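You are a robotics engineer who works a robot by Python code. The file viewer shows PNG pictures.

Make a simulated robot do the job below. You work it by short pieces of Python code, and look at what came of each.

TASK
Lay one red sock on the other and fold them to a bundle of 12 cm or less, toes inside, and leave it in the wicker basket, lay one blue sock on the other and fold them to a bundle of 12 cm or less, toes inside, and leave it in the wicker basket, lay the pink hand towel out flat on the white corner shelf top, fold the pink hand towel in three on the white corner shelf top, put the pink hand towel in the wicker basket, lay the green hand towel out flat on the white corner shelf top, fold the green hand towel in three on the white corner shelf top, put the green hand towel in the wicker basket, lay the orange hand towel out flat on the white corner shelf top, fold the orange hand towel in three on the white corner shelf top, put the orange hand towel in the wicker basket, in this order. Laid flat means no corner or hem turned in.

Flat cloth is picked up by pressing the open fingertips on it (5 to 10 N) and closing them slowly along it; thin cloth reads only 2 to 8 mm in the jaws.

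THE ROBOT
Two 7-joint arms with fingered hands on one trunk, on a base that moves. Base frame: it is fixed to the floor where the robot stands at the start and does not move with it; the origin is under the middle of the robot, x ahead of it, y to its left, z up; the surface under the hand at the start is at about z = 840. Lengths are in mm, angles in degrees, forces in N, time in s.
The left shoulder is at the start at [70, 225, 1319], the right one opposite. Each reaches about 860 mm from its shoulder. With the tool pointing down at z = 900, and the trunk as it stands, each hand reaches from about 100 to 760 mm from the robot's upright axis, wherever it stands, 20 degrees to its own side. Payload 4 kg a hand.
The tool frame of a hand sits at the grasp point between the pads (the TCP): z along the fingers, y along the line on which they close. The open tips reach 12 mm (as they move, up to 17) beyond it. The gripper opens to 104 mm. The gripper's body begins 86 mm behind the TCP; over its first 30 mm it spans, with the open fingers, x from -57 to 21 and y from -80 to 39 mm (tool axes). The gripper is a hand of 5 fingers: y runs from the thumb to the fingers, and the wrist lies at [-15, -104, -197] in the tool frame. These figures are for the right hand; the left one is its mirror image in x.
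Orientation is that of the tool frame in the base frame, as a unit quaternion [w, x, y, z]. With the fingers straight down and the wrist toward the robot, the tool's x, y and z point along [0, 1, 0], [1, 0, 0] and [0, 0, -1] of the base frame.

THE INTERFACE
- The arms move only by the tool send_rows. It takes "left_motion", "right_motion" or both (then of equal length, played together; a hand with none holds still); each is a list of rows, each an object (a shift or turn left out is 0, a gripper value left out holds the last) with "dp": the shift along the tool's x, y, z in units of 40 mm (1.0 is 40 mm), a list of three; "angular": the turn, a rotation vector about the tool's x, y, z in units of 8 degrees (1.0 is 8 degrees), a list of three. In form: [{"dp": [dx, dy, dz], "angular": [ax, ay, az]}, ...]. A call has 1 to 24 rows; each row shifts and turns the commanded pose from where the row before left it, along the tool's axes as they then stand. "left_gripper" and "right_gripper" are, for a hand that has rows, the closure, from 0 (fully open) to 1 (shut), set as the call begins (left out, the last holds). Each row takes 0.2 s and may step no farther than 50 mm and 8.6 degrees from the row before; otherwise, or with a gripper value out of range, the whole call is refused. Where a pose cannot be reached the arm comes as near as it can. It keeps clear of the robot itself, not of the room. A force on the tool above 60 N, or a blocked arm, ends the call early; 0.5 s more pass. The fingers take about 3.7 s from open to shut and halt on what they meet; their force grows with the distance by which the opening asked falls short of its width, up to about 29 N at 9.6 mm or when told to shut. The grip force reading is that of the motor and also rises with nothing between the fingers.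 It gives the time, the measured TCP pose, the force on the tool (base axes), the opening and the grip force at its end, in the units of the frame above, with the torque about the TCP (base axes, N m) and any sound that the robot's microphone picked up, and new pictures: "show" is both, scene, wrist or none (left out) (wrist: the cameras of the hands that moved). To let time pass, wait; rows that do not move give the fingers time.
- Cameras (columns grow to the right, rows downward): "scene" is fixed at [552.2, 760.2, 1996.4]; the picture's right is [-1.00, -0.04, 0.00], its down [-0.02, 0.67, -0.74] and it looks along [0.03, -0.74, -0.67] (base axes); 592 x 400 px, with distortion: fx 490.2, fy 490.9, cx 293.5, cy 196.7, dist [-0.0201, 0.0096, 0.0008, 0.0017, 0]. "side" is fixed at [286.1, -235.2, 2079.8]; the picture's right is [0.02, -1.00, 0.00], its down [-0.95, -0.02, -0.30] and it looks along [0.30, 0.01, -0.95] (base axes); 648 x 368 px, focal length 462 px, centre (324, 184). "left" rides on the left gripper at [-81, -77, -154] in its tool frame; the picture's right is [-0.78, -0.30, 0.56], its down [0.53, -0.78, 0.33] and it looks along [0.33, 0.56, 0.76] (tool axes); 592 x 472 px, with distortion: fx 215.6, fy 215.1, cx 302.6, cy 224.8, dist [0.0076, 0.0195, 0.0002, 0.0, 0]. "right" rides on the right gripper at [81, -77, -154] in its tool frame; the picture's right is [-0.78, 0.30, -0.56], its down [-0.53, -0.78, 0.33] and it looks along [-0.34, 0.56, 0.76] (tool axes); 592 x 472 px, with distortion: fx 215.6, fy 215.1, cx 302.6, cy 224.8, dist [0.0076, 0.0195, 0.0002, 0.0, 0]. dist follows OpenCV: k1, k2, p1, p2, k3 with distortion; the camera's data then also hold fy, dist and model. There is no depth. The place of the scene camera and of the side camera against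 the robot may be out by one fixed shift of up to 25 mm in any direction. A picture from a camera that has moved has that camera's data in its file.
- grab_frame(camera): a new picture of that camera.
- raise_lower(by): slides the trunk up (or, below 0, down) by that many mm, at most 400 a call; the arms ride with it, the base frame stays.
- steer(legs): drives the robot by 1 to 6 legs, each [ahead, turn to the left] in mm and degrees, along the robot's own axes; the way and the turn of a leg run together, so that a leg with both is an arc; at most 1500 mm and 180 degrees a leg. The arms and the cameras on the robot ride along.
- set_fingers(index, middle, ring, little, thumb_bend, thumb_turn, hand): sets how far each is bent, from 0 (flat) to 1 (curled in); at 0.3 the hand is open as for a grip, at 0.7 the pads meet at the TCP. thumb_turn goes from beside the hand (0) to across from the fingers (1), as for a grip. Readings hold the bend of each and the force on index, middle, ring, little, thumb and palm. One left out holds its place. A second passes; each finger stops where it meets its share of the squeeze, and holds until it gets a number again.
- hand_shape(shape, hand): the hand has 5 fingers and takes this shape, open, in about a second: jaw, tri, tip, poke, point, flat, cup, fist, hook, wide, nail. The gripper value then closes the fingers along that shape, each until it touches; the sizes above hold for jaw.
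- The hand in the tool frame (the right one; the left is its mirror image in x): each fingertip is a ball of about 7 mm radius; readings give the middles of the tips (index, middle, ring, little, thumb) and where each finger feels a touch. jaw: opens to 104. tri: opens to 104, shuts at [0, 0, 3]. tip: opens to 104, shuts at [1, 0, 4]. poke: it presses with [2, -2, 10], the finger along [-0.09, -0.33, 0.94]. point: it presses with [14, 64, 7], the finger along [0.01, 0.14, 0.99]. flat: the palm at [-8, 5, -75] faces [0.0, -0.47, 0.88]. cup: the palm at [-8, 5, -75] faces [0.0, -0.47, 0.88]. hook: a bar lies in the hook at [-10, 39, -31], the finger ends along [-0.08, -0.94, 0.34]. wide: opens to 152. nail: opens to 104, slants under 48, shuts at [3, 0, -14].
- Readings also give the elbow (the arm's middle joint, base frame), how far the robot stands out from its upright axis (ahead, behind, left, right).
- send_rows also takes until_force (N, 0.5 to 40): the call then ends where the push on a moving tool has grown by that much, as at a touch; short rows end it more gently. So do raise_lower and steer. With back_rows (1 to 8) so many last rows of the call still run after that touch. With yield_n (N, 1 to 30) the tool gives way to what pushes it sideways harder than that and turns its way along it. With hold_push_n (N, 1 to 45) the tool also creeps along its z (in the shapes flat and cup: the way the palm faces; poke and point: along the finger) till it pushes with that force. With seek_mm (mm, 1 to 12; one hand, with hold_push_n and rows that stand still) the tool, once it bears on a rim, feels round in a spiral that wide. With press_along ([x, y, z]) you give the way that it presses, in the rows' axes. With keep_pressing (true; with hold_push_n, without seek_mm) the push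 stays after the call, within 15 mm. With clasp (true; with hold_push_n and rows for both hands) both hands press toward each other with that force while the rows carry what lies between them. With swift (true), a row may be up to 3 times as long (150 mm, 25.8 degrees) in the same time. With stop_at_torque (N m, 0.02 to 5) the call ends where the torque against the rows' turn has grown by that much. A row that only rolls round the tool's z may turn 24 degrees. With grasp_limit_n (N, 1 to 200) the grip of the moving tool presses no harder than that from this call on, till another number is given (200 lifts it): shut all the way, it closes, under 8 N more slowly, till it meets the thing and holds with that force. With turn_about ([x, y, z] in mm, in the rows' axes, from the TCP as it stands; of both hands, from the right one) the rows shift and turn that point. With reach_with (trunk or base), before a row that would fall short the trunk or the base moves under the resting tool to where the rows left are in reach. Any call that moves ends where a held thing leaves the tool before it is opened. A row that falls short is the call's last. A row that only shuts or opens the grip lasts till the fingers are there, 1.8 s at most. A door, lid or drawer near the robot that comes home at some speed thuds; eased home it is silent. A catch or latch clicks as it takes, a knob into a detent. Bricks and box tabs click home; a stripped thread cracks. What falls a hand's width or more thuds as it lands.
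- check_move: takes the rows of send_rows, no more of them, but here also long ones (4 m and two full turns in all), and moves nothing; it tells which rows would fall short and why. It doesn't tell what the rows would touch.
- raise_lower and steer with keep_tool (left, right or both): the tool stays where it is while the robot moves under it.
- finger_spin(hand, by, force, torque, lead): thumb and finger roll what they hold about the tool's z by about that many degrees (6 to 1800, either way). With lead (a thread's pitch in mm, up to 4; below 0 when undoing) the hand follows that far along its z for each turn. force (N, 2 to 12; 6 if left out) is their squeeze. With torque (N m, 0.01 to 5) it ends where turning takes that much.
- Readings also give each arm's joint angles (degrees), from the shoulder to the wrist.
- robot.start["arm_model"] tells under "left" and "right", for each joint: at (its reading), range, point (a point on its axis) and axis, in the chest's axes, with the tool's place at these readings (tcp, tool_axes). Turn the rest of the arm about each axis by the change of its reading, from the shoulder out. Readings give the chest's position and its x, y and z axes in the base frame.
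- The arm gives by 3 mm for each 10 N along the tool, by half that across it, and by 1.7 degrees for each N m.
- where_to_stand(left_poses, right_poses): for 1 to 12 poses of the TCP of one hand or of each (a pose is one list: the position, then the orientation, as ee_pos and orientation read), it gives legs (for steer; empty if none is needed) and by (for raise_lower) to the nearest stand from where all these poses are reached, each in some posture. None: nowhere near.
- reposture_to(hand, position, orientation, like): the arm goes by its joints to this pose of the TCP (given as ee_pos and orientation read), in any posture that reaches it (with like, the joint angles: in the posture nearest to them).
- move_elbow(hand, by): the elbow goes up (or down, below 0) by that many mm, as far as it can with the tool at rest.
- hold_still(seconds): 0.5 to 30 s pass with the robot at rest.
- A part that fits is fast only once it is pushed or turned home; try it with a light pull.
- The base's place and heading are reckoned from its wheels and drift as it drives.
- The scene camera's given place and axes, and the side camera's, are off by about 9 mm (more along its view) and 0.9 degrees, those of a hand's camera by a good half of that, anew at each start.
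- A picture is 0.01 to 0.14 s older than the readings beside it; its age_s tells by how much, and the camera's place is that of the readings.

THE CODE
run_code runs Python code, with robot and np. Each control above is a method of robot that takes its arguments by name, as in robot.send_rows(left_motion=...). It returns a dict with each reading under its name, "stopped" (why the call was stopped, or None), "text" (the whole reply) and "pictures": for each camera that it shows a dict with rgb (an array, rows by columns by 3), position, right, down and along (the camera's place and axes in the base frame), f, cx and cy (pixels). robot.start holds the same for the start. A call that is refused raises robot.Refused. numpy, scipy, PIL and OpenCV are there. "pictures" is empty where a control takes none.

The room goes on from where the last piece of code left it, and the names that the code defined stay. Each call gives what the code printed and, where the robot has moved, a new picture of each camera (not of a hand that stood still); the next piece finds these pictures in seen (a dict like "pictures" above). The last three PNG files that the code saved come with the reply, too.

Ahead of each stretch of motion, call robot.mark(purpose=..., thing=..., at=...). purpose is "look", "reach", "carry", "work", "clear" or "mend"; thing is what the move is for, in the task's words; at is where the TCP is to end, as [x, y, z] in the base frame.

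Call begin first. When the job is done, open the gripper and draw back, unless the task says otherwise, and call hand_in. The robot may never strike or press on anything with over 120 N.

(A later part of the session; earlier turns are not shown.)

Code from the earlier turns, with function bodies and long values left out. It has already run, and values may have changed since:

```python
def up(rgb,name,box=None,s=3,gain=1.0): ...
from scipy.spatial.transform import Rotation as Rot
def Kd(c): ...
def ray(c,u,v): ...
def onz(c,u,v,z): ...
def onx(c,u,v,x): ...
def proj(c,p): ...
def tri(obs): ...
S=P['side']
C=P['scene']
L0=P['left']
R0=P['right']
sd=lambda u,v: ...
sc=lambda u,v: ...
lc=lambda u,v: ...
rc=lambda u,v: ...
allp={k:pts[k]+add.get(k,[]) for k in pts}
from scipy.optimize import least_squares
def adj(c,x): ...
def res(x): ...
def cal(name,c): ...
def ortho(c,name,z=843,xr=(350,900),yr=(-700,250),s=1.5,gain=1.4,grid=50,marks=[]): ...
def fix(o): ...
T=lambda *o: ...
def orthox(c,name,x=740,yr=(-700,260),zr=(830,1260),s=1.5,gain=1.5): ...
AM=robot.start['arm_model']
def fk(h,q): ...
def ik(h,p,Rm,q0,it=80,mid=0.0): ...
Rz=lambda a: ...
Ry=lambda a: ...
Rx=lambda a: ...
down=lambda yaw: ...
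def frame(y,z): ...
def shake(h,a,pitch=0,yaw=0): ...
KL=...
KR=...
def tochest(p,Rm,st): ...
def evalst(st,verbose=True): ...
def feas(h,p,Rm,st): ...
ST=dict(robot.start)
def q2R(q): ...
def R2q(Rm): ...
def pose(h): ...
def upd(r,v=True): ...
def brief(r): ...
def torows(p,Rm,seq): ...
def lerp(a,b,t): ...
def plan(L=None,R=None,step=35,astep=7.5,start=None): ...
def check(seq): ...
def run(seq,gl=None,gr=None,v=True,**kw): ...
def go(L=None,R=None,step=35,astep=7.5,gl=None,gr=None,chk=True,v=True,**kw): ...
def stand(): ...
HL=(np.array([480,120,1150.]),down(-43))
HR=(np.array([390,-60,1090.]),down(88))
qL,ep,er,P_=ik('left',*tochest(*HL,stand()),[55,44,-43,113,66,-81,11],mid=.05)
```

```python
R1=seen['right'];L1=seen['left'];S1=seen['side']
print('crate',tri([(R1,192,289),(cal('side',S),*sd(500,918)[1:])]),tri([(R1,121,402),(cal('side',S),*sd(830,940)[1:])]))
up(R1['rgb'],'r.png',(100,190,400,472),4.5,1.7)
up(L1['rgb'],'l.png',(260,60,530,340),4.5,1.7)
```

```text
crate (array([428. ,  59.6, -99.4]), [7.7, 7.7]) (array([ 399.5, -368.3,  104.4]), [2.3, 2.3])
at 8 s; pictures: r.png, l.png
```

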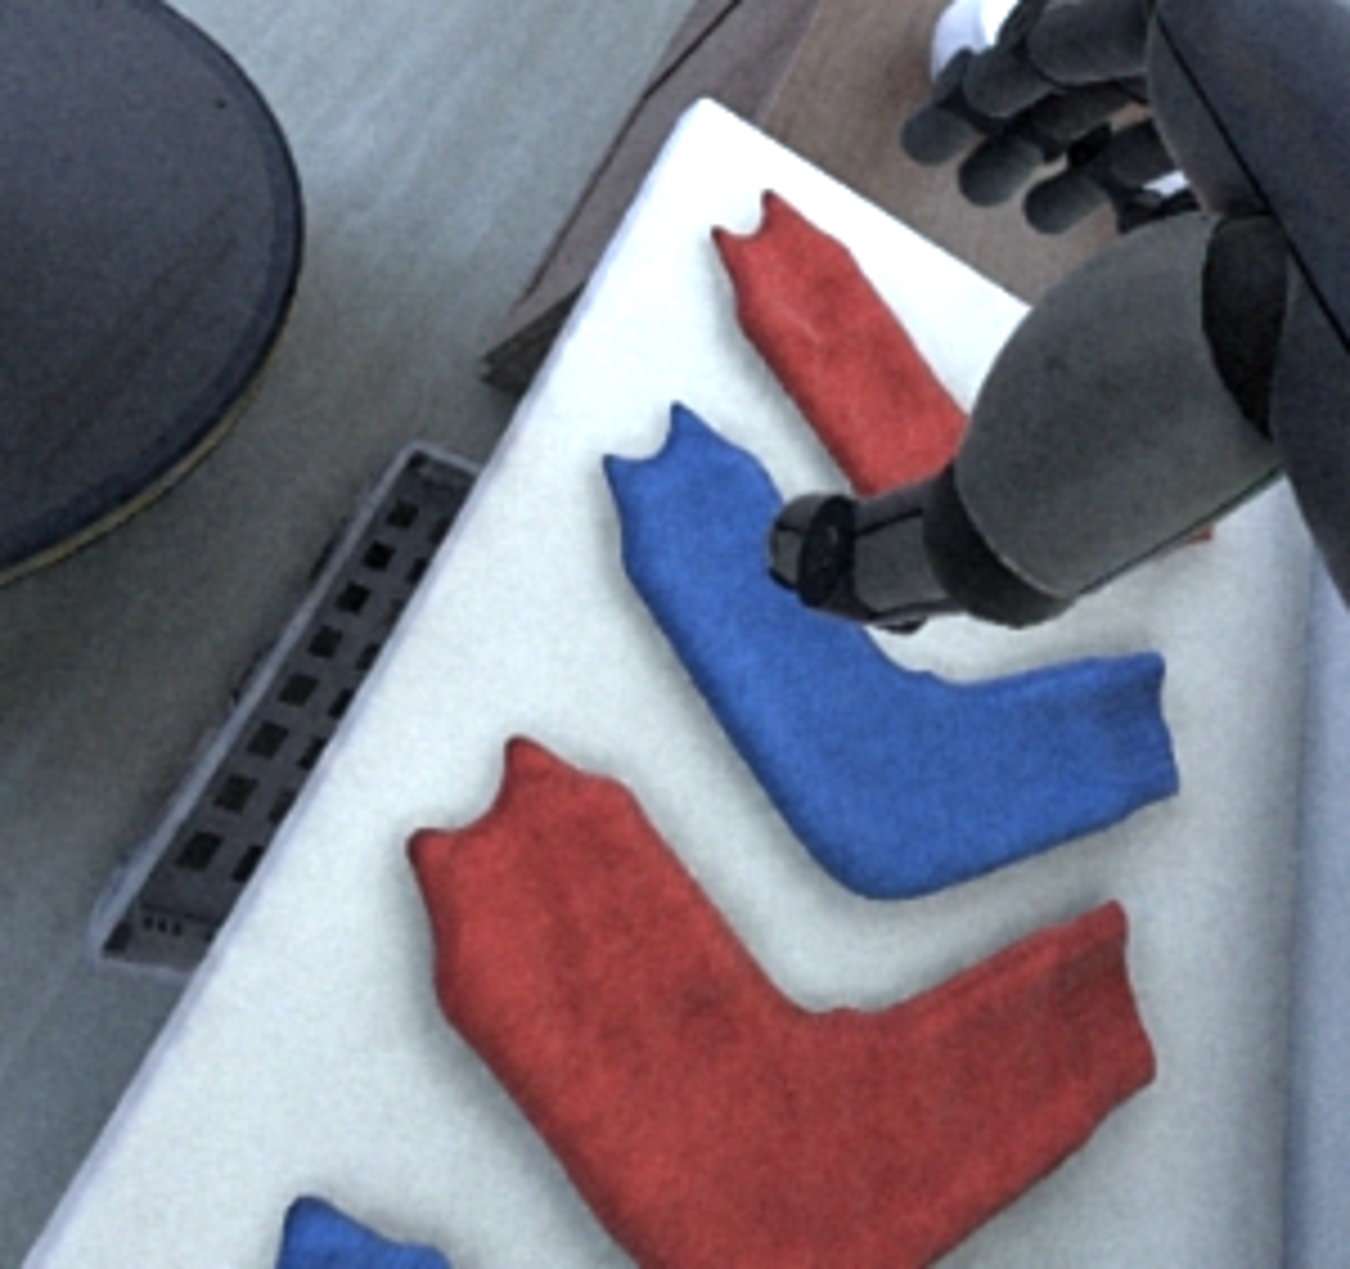

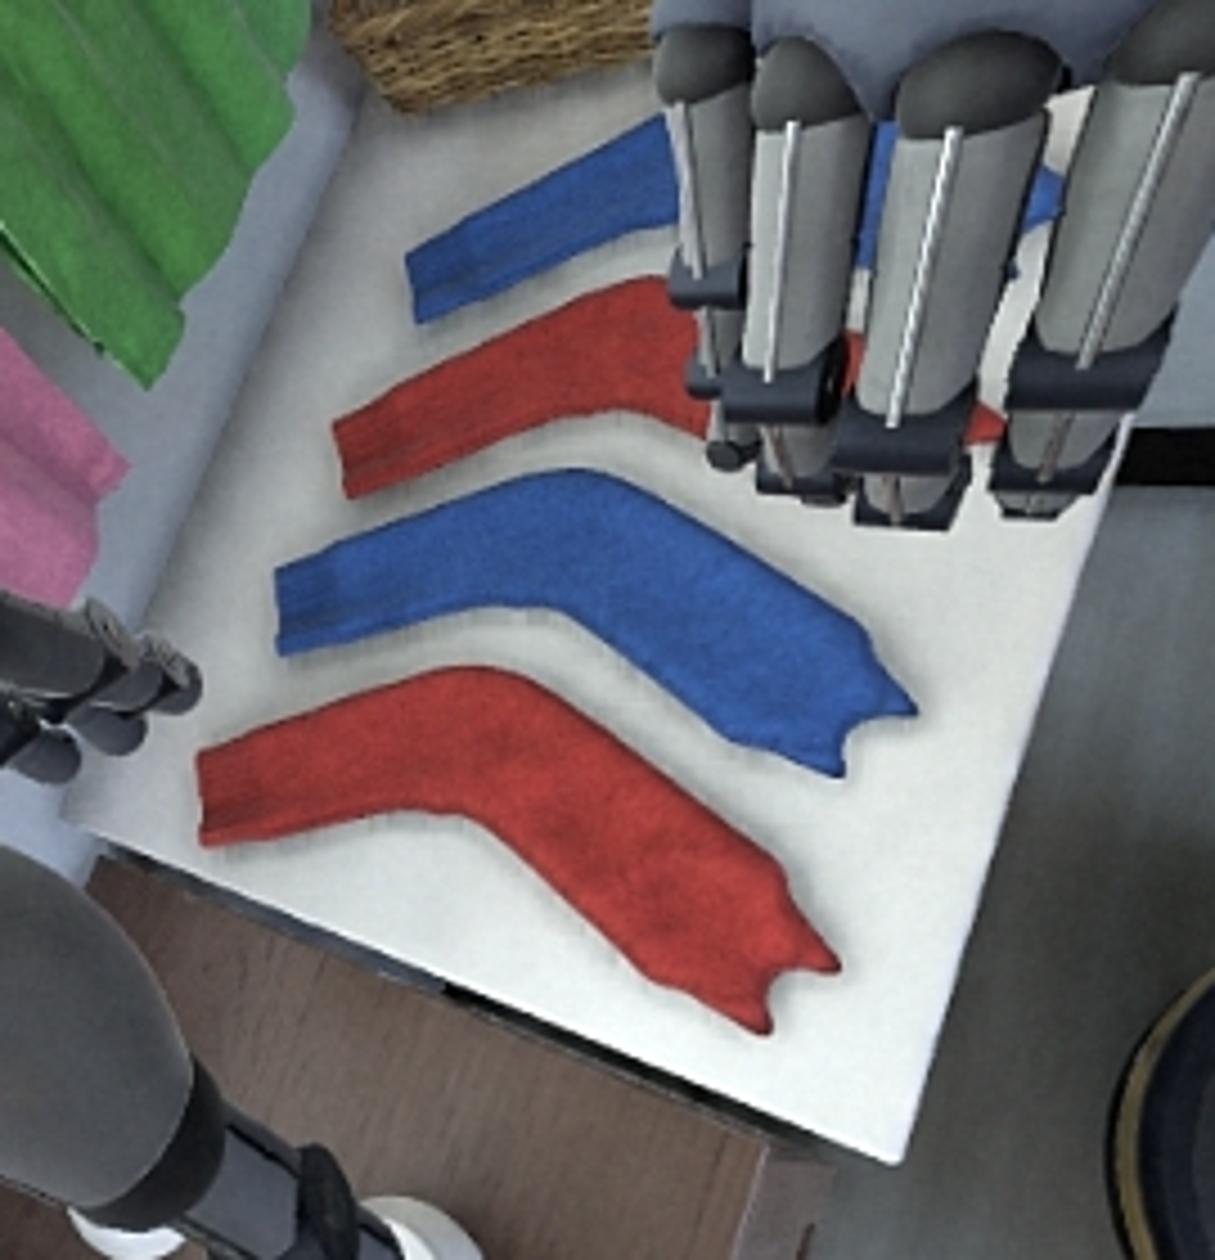

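```python
r1=lambda u,v:(R1,100+(u+.5)/4.5-.5,190+(v+.5)/4.5-.5)
l1=lambda u,v:(L1,260+(u+.5)/4.5-.5,60+(v+.5)/4.5-.5)
add2={'shelf near left':[r1(704,95),l1(903,1165)],
'r1 cuff L':[l1(201,846)],'r1 cuff R':[l1(196,752)],
'r1 toe L':[r1(767,190),l1(769,1036)],'r1 toe R':[r1(712,229),l1(842,970)],
'b1 cuff L':[r1(1163,653),l1(277,656)],'b1 cuff R':[r1(1179,792),l1(274,571)],
'b1 toe L':[r1(676,402),l1(843,778)],'b1 toe R':[r1(604,456),l1(918,713)],
'r2 cuff L':[r1(1120,900),l1(345,499)],'r2 cuff R':[r1(1156,1078),l1(332,424)],
'r2 toe L':[r1(515,737),l1(1004,432)][:1],'r2 toe R':[r1(407,838)],
'b2 cuff L':[l1(416,324)],'b2 cuff R':[l1(405,256)],'b2 toe L':[r1(298,1196)]}
OBS={k:allp[k]+add2.get(k,[]) for k in allp}
CN={id(S):'side',id(C):'scene',id(L0):'left',id(R0):'right',id(L1):'left',id(R1):'right'}
def adjc(c,x):
    M=np.stack([c['right'],c['down'],c['along']],1);d=dict(c)
    d['position']=c['position']+M@x[:3];M2=M@Rot.from_rotvec(np.radians(x[3:6])).as_matrix()
    d['right'],d['down'],d['along']=M2.T
    return d
names=['side','scene','left','right'];keys=list(OBS)
x0=np.concatenate([np.zeros(24)]+[tri(OBS[k])[0] for k in keys])
def res(x):
    r=[]
    for i in range(4): r+=list(x[6*i:6*i+3]/([14,14,3.5,3.5][i]))+list(x[6*i+3:6*i+6]/([.6,.6,.4,.4][i]))
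    cc={}
    for j,k in enumerate(keys):
        p=x[24+3*j:27+3*j]
        for c,u,v in OBS[k]:
            i=names.index(CN[id(c)])
            if id(c) not in cc: cc[id(c)]=adjc(c,x[6*i:6*i+6])
            r+=list((proj(cc[id(c)],p)[0]-[u,v])/(1.5 if 'rail' in k else .5))
    zc=[x[26+3*j] for j,k in enumerate(keys) if 'cuff' in k]
    r+=list((np.array(zc)-np.mean(zc))/1.5)
    return np.array(r)
sol=least_squares(res,x0,loss='soft_l1');x=sol.x
print(x[:24].reshape(4,6).round(2).tolist(), np.abs(sol.fun).max(),np.sqrt(np.mean(sol.fun**2)))
LM={k:x[24+3*j:27+3*j].copy() for j,k in enumerate(keys)}
for k in LM: print(k,LM[k])
CAL2={n:x[6*i:6*i+6].copy() for i,n in enumerate(names)}
qn=np.array(ST['right_joint angles'])
HR=(np.array([400,-70,1070.]),down(88))
qR,ep,er,P_=ik('right',*tochest(*HR,stand()),[60,39,-63,120,82,-71,-15],mid=.05);print(qR,ep)
for t in np.linspace(0,1,9):
    pp,RR,P_,_=fk('right',qn*(1-t)+qR*t);o=np.array([0,0,1319]);print('  tcp',pp+o,'elbow',P_[3]+o)
```

```text
[[3.14, 10.09, -13.19, -0.23, -0.09, 0.15], [8.43, -17.7, 0.18, -0.54, 0.15, -0.55], [-4.12, 1.5, 7.46, 0.24, 0.07, 0.27], [3.37, 5.44, -0.14, -0.33, 0.05, -0.15]] 2.1328440937455744 0.5608928058878692
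shelf near left [382.2 115.  834.5]
r1 cuff L [723.  92. 845.]
r1 cuff R [753.6  38.  843.3]
r1 toe L [429.8  87.2 837.5]
r1 toe R [412.8  53.1 840. ]
b1 cuff L [722.3 -32.9 844.5]
b1 cuff R [749.1 -88.7 842.4]
b1 toe L [430.3 -24.3 839.3]
b1 toe R [411.9 -56.3 840.6]
r2 cuff L [ 716.4 -139.7  843.9]
r2 cuff R [ 748.5 -193.5  844.3]
r2 toe L [ 425.8 -151.9  840.4]
r2 toe R [ 407.8 -184.5  841.3]
b2 cuff L [ 715.8 -265.3  843.4]
b2 cuff R [ 743.9 -320.1  843. ]
b2 toe L [ 424.9 -261.2  838.9]
b2 toe R [ 406.6 -293.9  841.4]
rail wall L [ 857.8  185.5 1201.6]
rail wall R [ 840.1 -662.3 1197.8]
rail green L [ 755.4 -118.7 1202.9]
rail orange L [ 753.6 -393.  1197. ]
shelf near right [ 369.9 -693.   770.2]
[ 58.1  46.1 -62.4 121.1  85.9 -68.9 -21.2] 3.638833784162909e-05
  tcp [ 388.8  -59.  1089.4] elbow [ 309.3 -413.6 1446.8]
  tcp [ 435.2 -175.8 1110.2] elbow [ 237.7 -468.4 1466.6]
  tcp [ 441.7 -267.8 1123.3] elbow [ 167.2 -511.6 1451.5]
  tcp [ 428.4 -318.5 1115.5] elbow [ 113.8 -540.7 1405.9]
  tcp [ 415.5 -321.9 1092.3] elbow [  89.8 -554.  1341.3]
  tcp [ 411.7 -282.9 1068.6] elbow [ 100.4 -550.8 1273.7]
  tcp [ 413.1 -215.8 1057.1] elbow [ 143.1 -531.4 1219.6]
  tcp [ 410.8 -139.5 1059.9] elbow [ 207.9 -497.2 1192.5]
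  tcp [ 401.2  -72.7 1069.6] elbow [ 279.9 -450.2 1199.2]
at 8 s; pictures: none, as the robot has not moved
```

```python
def cal(name,c): return adjc(c,CAL2[name])
robot.mark(purpose='reach',thing='red sock',at=HR[0].tolist())
r=upd(robot.reposture_to(hand='right',position=HR[0].tolist(),orientation=R2q(HR[1]),like=qR.tolist()))
print(ST['stands out'])
if not r['stopped'] and ST['right_elbow'][2]<1300:
    robot.mark(purpose='reach',thing='red sock',at=[445,-245,1070])
    r=upd(robot.steer(legs=[[52,-40],[52,20]]))
```

```text
t 12.5 stopped: None | base [-1.2, 2.7, -0.0] chest z 1319.2
  left [ 480.4  120.  1149.9] z [0.0, 0.0, -1.0] y [0.73, -0.68, 0.0] F [-0.6, 1.5, -0.2] gap 103.7 gF 0.1 ff [0.1, 0.0, 0.0, 0.0, 0.0, 0.0]
     q [61.3, 46.3, -49.8, 122.0, 67.7, -81.3, 21.8] elb [286.0, 453.0, 1216.0]
  right [ 400.3  -70.3 1069.3] z [0.0, -0.0, -1.0] y [0.03, 1.0, -0.0] F [-1.2, -5.3, -0.6] gap 69.9 gF 0.1 ff [0.1, 0.1, 0.1, 0.0, 0.0, 0.1]
     q [57.1, 45.3, -61.4, 121.4, 84.8, -69.9, -20.6] elb [281.0, -447.0, 1194.0]
[560.0, 270.0, 530.0, 520.0]
t 16.3 stopped: None | base [90.2, -46.1, -19.6] chest z 1319.2
  left [ 585.6  -90.1 1149.3] z [0.0, 0.0, -1.0] y [0.46, -0.89, 0.0] F [1.3, 0.6, -0.4] gap 103.7 gF 0.0 ff [0.0, 0.0, 0.0, 0.0, 0.0, 0.1]
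     q [61.3, 46.3, -49.8, 122.2, 67.7, -81.3, 21.9] elb [513.0, 288.0, 1216.0]
  right [ 446.9 -242.1 1069.4] z [0.0, -0.0, -1.0] y [0.37, 0.93, -0.0] F [-1.5, -2.4, 0.3] gap 69.9 gF 0.0 ff [0.0, 0.0, 0.0, 0.0, 0.0, 0.0]
     q [57.1, 45.2, -61.4, 121.4, 84.8, -69.9, -20.5] elb [207.0, -558.0, 1194.0]
at 16 s; pictures: scene, right, left, side
```

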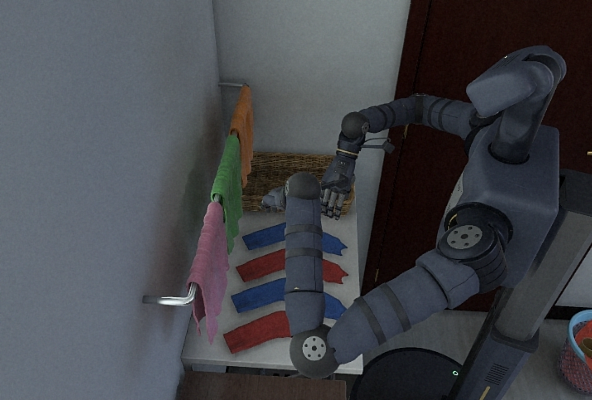

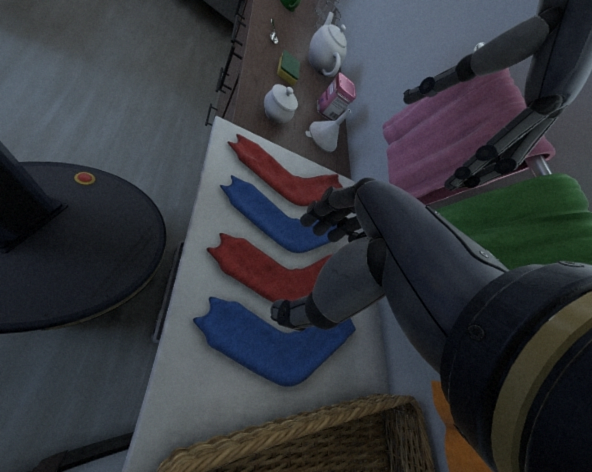

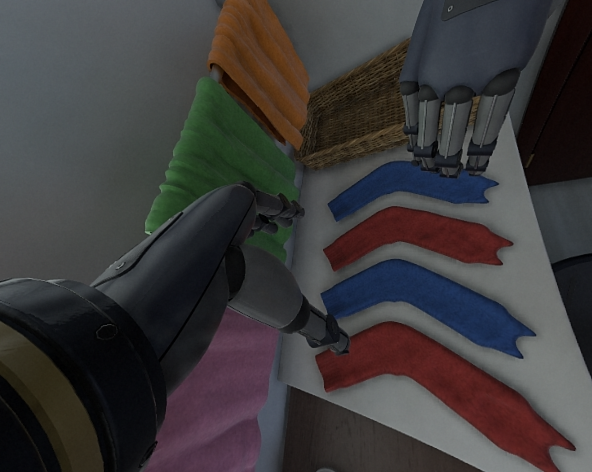

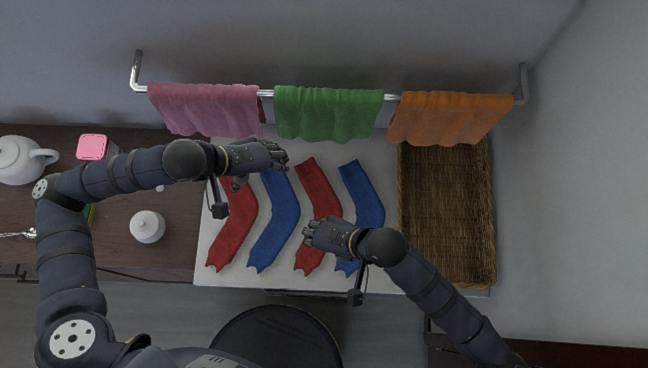

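```python
mk=[LM[k] for k in LM if 'cuff' in k or 'toe' in k or k=='shelf near left']
for n,f in(('left','o1.png'),('right','o2.png')):
    ortho(cal(n,seen[n]),f,z=842,xr=(360,860),yr=(-450,150),s=2,gain=1.8,marks=mk)
```

```text
at 16 s; pictures: o1.png, o2.png
```

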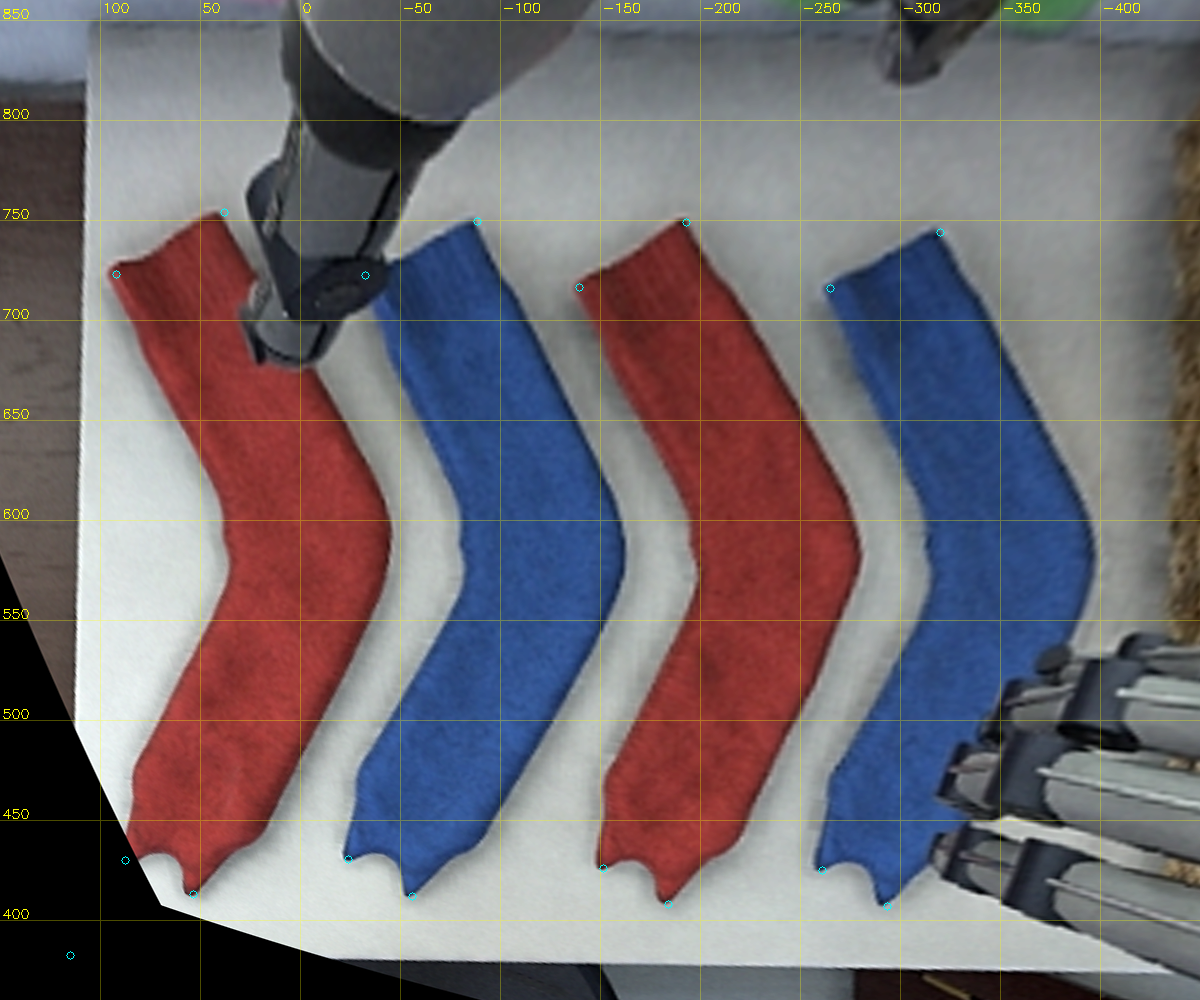

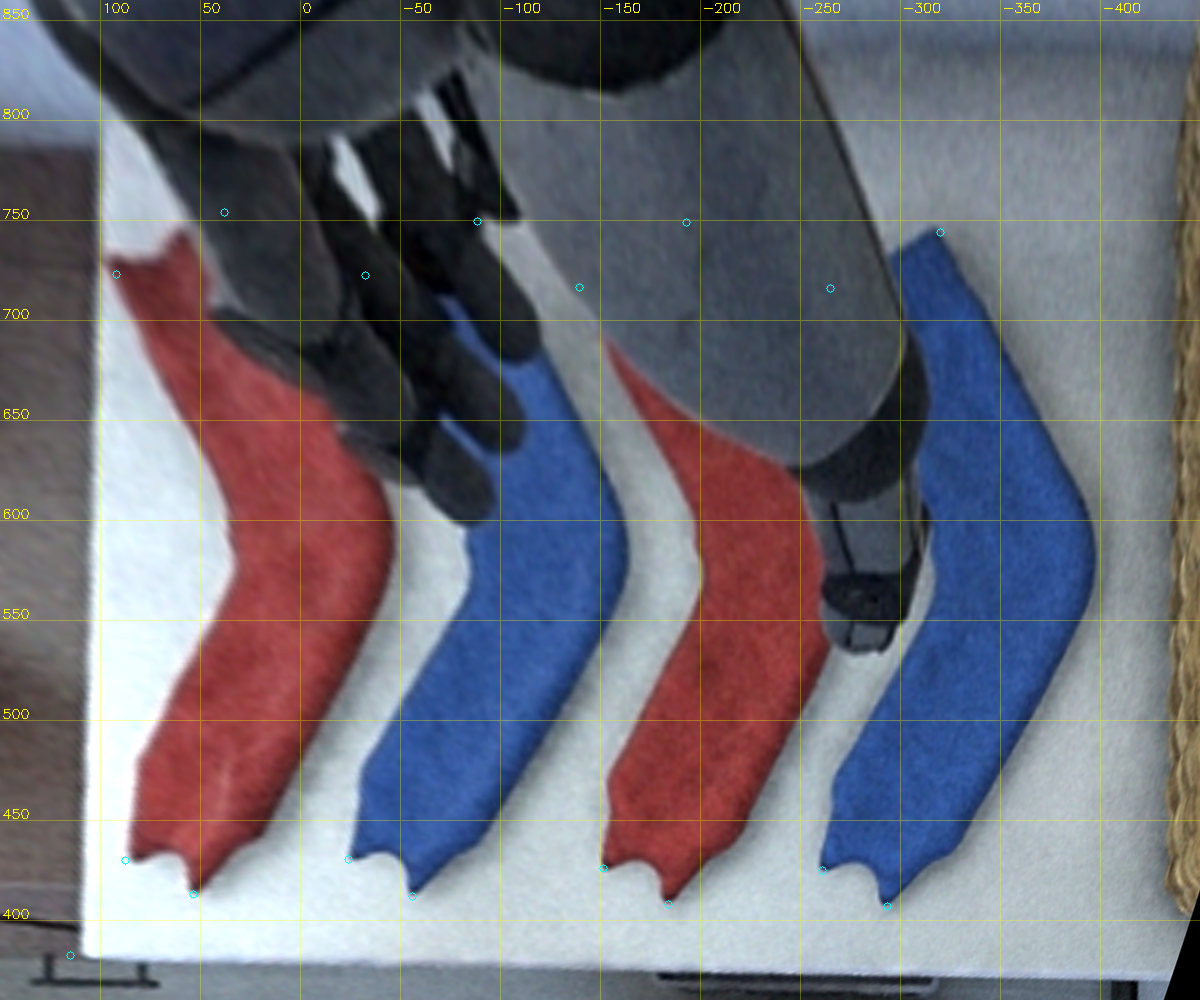

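```python
print(ST['right_fingertips'])
robot.mark(purpose='reach',thing='red sock',at=[699,-185,858])
r=go(L=[((680,-175,950),down(-61)),((699,-185,878),down(-61))],R=[((452,-195,940),down(63)),((454,-187,878),down(63))],step=[35,20],gl=.6,gr=.6)
print(ST['left_fingertips'],ST['right_fingertips'])
```

```text
[[6.1, 43.2, 3.7], [-11.3, 43.1, 4.7], [-27.2, 43.2, 0.0], [-43.0, 45.0, -12.8], [-0.2, -44.3, 3.0]]
check: every row is in reach
t 19.0 stopped: None | base [90.2, -46.1, -19.6] chest z 1319.9
  left [ 698.1 -185.9  878.2] z [0.0, 0.0, -1.0] y [0.48, -0.87, 0.0] F [1.5, -0.7, 0.4] gap 41.7 gF 0.0 ff [0.0, 0.1, 0.0, 0.1, 0.1, 0.0]
     q [48.0, 22.9, -62.9, 71.1, 52.3, -47.3, -1.1] elb [494.0, 172.0, 1119.0]
  right [ 453.2 -187.5  877.8] z [-0.0, -0.0, -1.0] y [0.45, 0.89, -0.0] F [-2.4, -0.7, 0.4] gap 41.8 gF 0.0 ff [0.1, 0.1, 0.0, 0.0, 0.0, 0.0]
     q [39.2, 34.8, -73.2, 106.4, 59.3, -52.0, -20.6] elb [197.0, -502.0, 1105.0]
   ["left joints allow a turn about the tool's z of: [60.0, -120.0]", "right joints allow a turn about the tool's z of: [130.0, -180.0]"]
[[-6.0, 27.9, 4.1], [11.3, 28.3, 3.9], [26.6, 28.8, -0.1], [41.8, 30.4, -11.9], [0.3, -27.5, 3.1]] [[6.3, 28.5, 4.0], [-10.4, 27.7, 4.4], [-27.0, 28.7, 0.2], [-42.7, 31.1, -12.1], [-0.6, -28.6, 3.0]]
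at 19 s; pictures: scene, right, left, side
```

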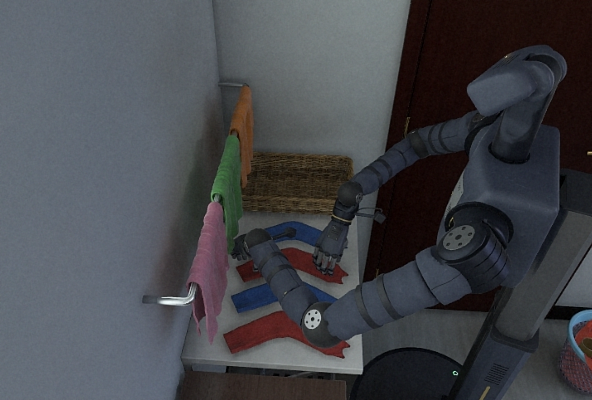

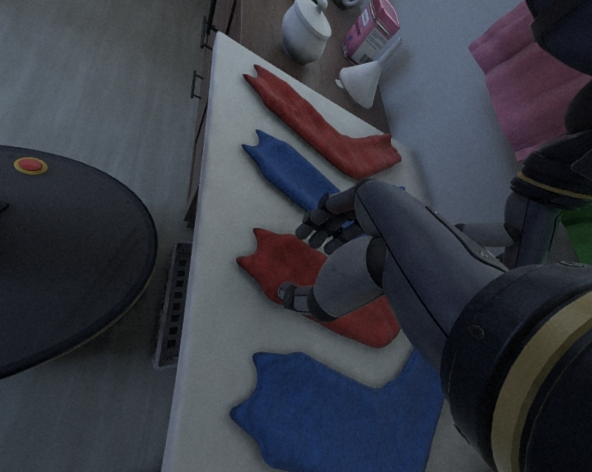

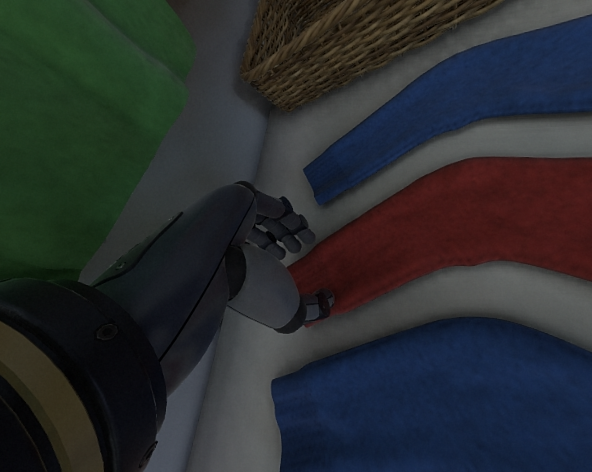

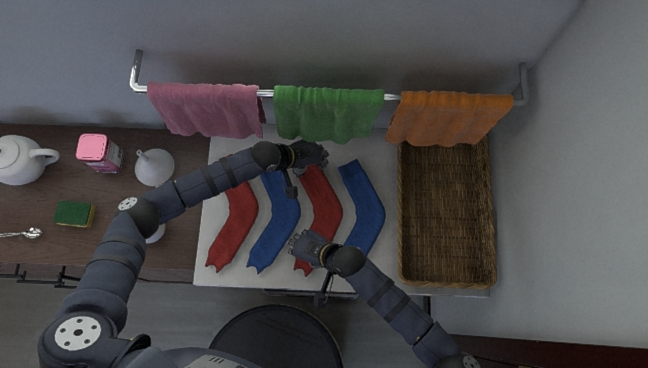

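```python
Z={'dp':[0,0,0],'angular':[0,0,0]}
def still(hs,n,g=None,v=True,**kw):
    a=dict(kw)
    for h in hs:
        a[h+'_motion']=[Z]*n
        if g is not None: a[h+'_gripper']=g
    return upd(robot.send_rows(**a),v)
B=('left','right')
r=still(B,12,.67,hold_push_n=6)
print(ST['left_fingertips'],ST['right_fingertips'])
```

```text
t 22.8 stopped: None | base [90.2, -46.1, -19.6] chest z 1319.9
  left [ 698.1 -185.6  854.8] z [0.0, -0.0, -1.0] y [0.48, -0.87, 0.0] F [1.5, 0.6, 1.4] gap 33.7 gF 0.0 ff [0.0, 0.0, 0.0, 0.0, 0.1, 0.0]
     q [46.7, 21.5, -63.2, 67.3, 52.5, -44.3, -3.4] elb [489.0, 166.0, 1111.0]
  right [ 453.1 -187.5  853.4] z [-0.0, -0.0, -1.0] y [0.45, 0.89, -0.0] F [-1.4, -1.7, 0.8] gap 34.0 gF 0.0 ff [0.0, 0.0, 0.1, 0.0, 0.1, 0.0]
     q [37.5, 33.9, -74.1, 102.9, 58.9, -49.2, -23.0] elb [194.0, -496.0, 1097.0]
   ["left joints allow a turn about the tool's z of: [50.0, -120.0]", "right joints allow a turn about the tool's z of: [130.0, -180.0]"]
[[-6.6, 23.6, 4.1], [10.9, 24.3, 4.1], [27.8, 25.5, -0.2], [42.0, 27.6, -12.2], [-0.4, -24.5, 3.6]] [[6.4, 24.3, 4.3], [-10.6, 24.0, 3.7], [-27.7, 25.5, -0.1], [-42.6, 27.2, -11.8], [-0.2, -25.0, 3.6]]
at 23 s; pictures: scene, right, left, side
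```

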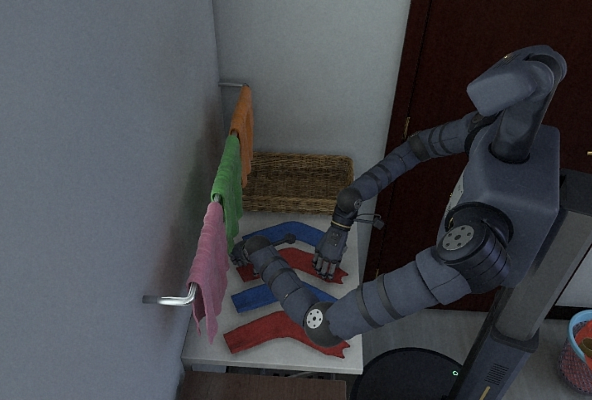

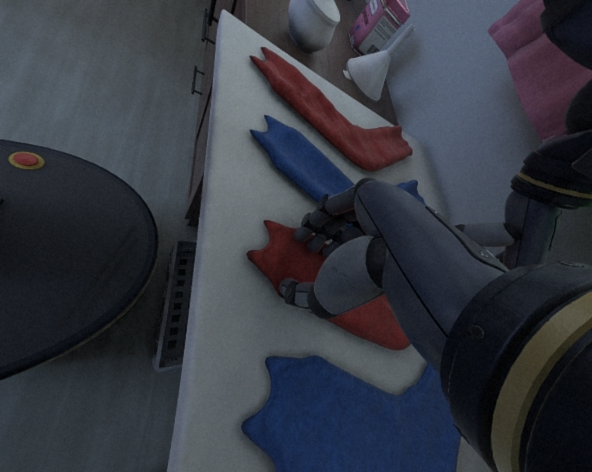

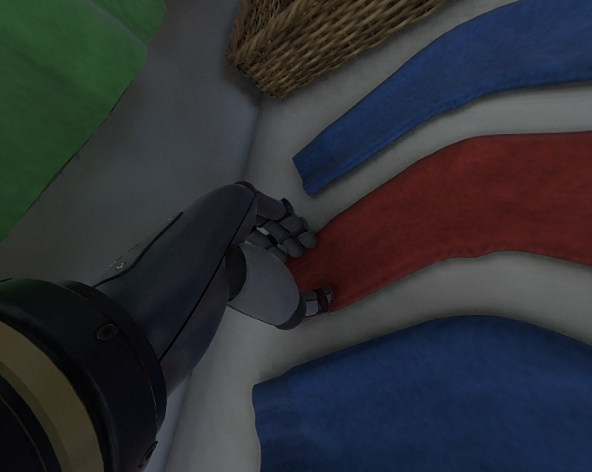

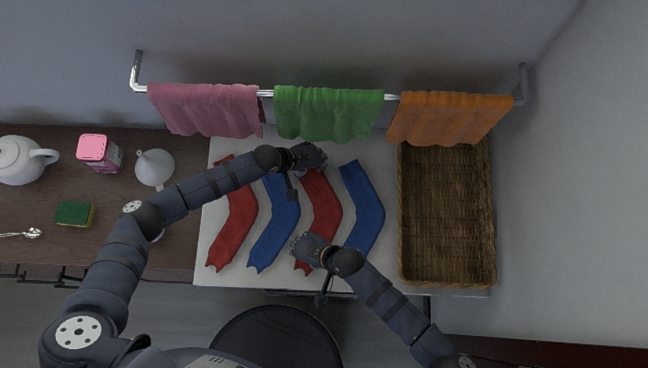

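```python
r=still(B,7,None,hold_push_n=6)
if min(ST['left_contact_force'][2],ST['right_contact_force'][2])>3.5:
    r=still(B,10,1.0,hold_push_n=6)
print(ST['left_fingertips'],ST['right_fingertips'])
def wr(h,box=(190,130,430,370),s=4,gain=1.8,name=None):
    im=robot.grab_frame(camera=h)['pictures'][h]['rgb'];m=im[box[1]:box[3],box[0]:box[2]].mean()
    up(im,name or h+'.png',box,s,min(3,110/m))
wr('left');wr('right')
```

```text
t 24.7 stopped: None | base [90.2, -46.1, -19.6] chest z 1319.9
  left [ 697.9 -185.8  853.7] z [0.0, -0.0, -1.0] y [0.48, -0.87, 0.0] F [0.2, 1.3, 4.9] gap 35.4 gF 6.1 ff [0.0, 0.0, 0.1, 0.0, 0.0, 0.0]
     q [46.5, 21.4, -63.1, 67.0, 52.5, -43.8, -3.6] elb [489.0, 165.0, 1111.0]
  right [ 453.3 -186.4  852.5] z [0.0, -0.0, -1.0] y [0.45, 0.89, 0.0] F [-2.4, -0.9, 5.5] gap 34.5 gF 0.1 ff [0.0, 0.0, 0.0, 0.1, 0.1, 0.0]
     q [37.4, 33.7, -74.1, 102.6, 58.9, -48.9, -23.4] elb [195.0, -495.0, 1097.0]
   ["left joints allow a turn about the tool's z of: [50.0, -120.0]", "right joints allow a turn about the tool's z of: [130.0, -180.0]"]
t 28.4 stopped: None | base [90.2, -46.1, -19.6] chest z 1319.9
  left [ 697.3 -186.2  854.6] z [0.0, -0.01, -1.0] y [0.48, -0.87, 0.01] F [0.3, 2.3, 6.5] gap 0.0 gF 28.9 ff [0.0, 0.2, 0.0, 0.0, 0.1, 0.1]
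     q [46.4, 21.4, -63.0, 67.2, 52.5, -43.8, -3.6] elb [488.0, 166.0, 1110.0]
  right [ 453.3 -186.8  853. ] z [0.01, -0.0, -1.0] y [0.45, 0.89, 0.0] F [-0.4, -2.1, 5.3] gap 0.0 gF 29.0 ff [0.0, 0.1, 0.1, 0.1, 0.0, 0.1]
     q [37.4, 33.8, -74.1, 102.7, 58.7, -48.8, -23.2] elb [194.0, -496.0, 1097.0]
   ["left joints allow a turn about the tool's z of: [50.0, -120.0]", "right joints allow a turn about the tool's z of: [130.0, -180.0]"]
[[-5.2, 14.8, 5.2], [10.8, -0.1, 0.6], [27.5, 1.0, -0.4], [42.1, 3.3, -11.7], [-5.0, 0.5, -1.2]] [[7.3, 2.6, 3.8], [-9.1, 3.3, 4.5], [-27.3, -0.8, 1.1], [-42.8, 1.5, -11.6], [-0.6, -7.4, 4.3]]
at 28 s; pictures: scene, right, left, side, left.png, right.png
```

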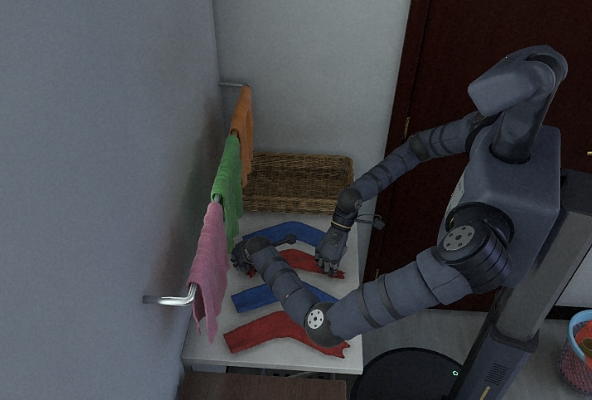

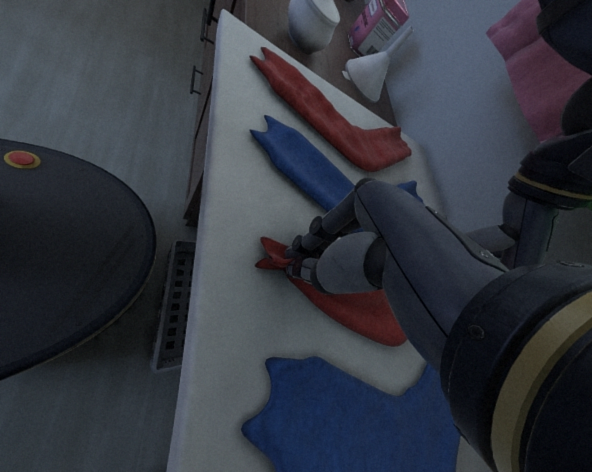

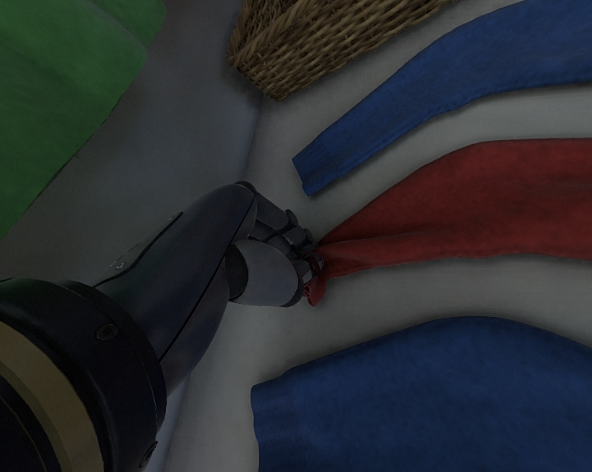

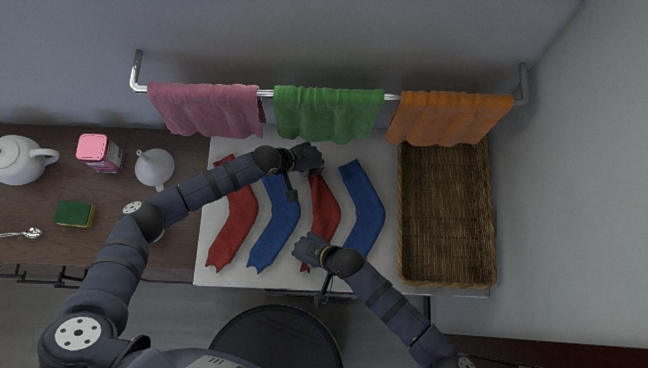

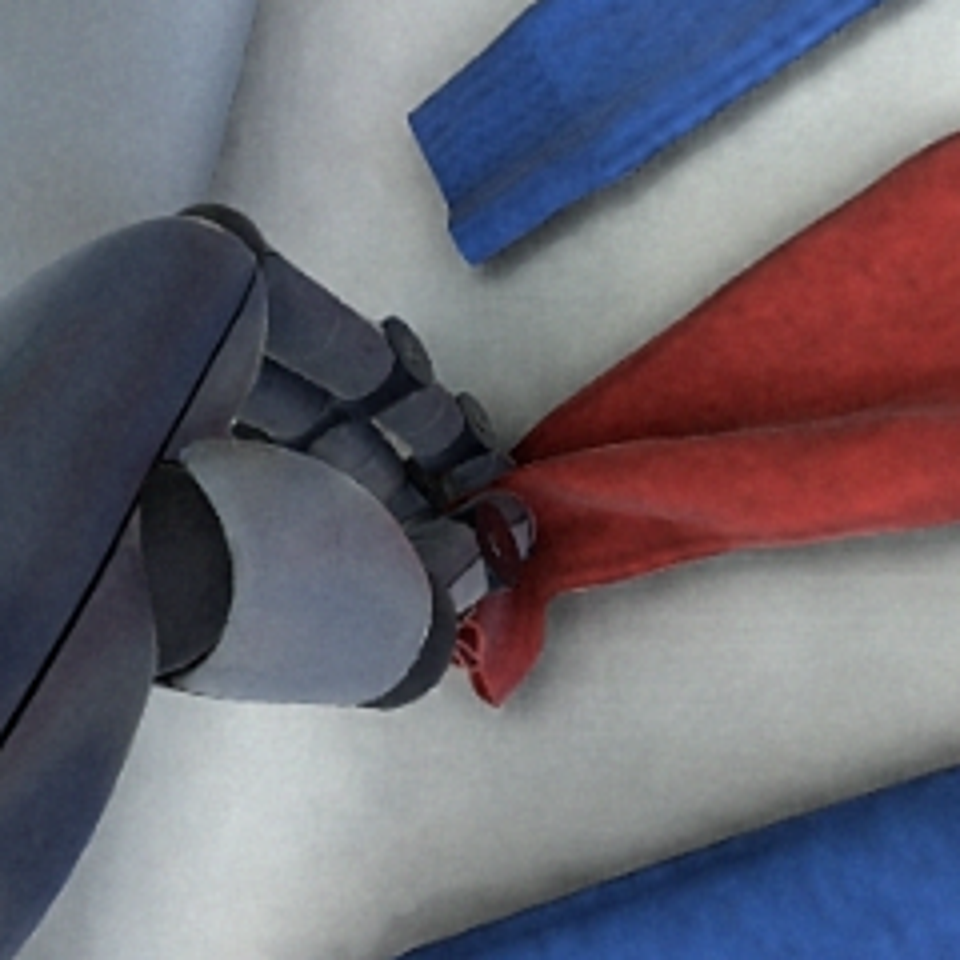

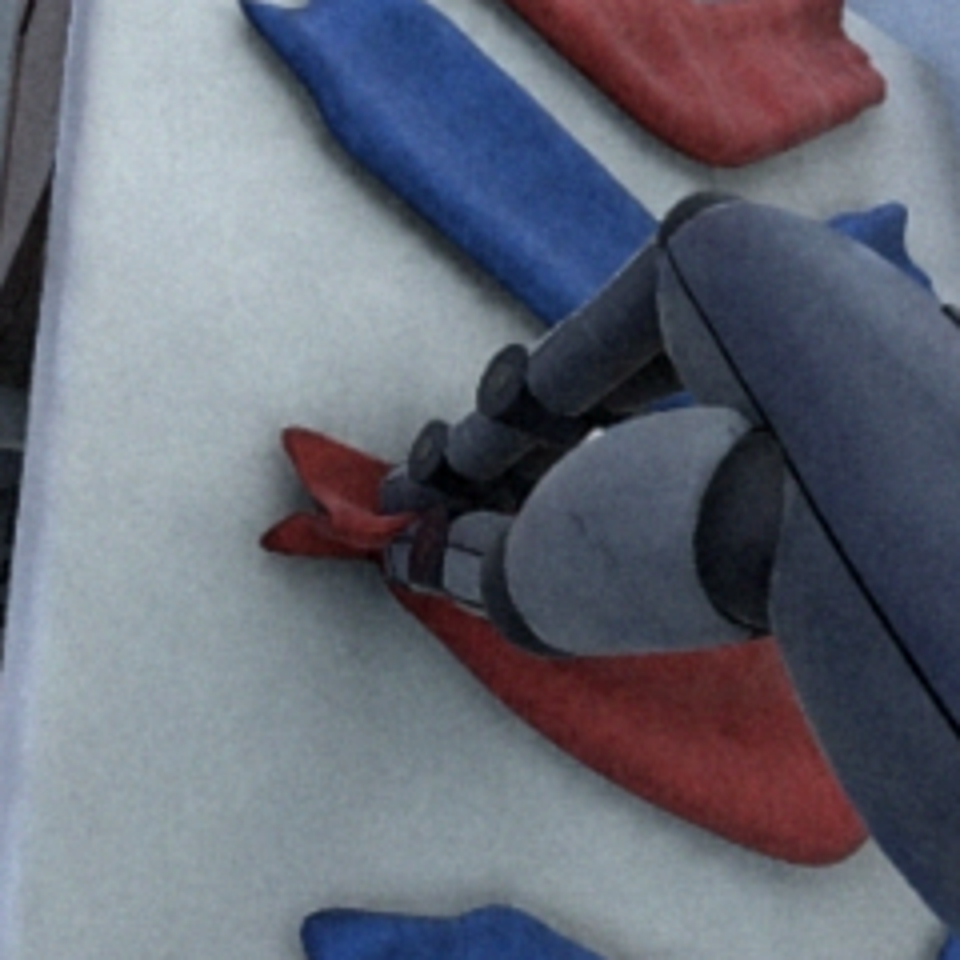

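```python
robot.mark(purpose='carry',thing='red sock',at=[703,46,862])
r=go(L=[((697,-186,885),None),((697,-165,940),None),((700,-20,945),down(-62))],R=[((453,-187,885),None),((453,-166,940),None),((456,-16,945),down(62))],step=[12,22,30])
def big(n,box=None,s=2,name=None):
    im=robot.grab_frame(camera=n)['pictures'][n]['rgb'];b=box or (0,0,im.shape[1],im.shape[0]);m=im[b[1]:b[3],b[0]:b[2]].mean()
    up(im,name or n+'.png',b,s,min(3,115/m))
big('left',(200,60,592,400),3);big('scene',(170,180,400,400),4.5)
```

```text
check: every row is in reach
t 31.4 stopped: None | base [90.2, -46.1, -19.6] chest z 1318.9
  left [701.1 -20.4 942.6] z [-0.0, 0.01, -1.0] y [0.47, -0.88, -0.01] F [1.0, -0.2, 0.0] gap 0.0 gF 28.9 ff [0.1, 0.0, 0.0, 0.1, 0.0, 0.1]
     q [43.9, 49.7, -55.7, 92.3, 68.4, -51.2, -10.6] elb [469.0, 318.0, 1164.0]
  right [456.7 -16.7 940.9] z [-0.0, -0.0, -1.0] y [0.47, 0.88, -0.0] F [-0.6, -4.6, -2.4] gap 0.0 gF 28.9 ff [0.0, 0.0, 0.0, 0.0, 0.1, 0.1]
     q [42.0, 9.5, -76.5, 106.2, 42.2, -67.2, 3.7] elb [282.0, -386.0, 1078.0]
   ["left joints allow a turn about the tool's z of: [150.0, -180.0]", "right joints allow a turn about the tool's z of: [70.0, -110.0]"]
at 32 s; pictures: scene, right, left, side, left.png, scene.png
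```

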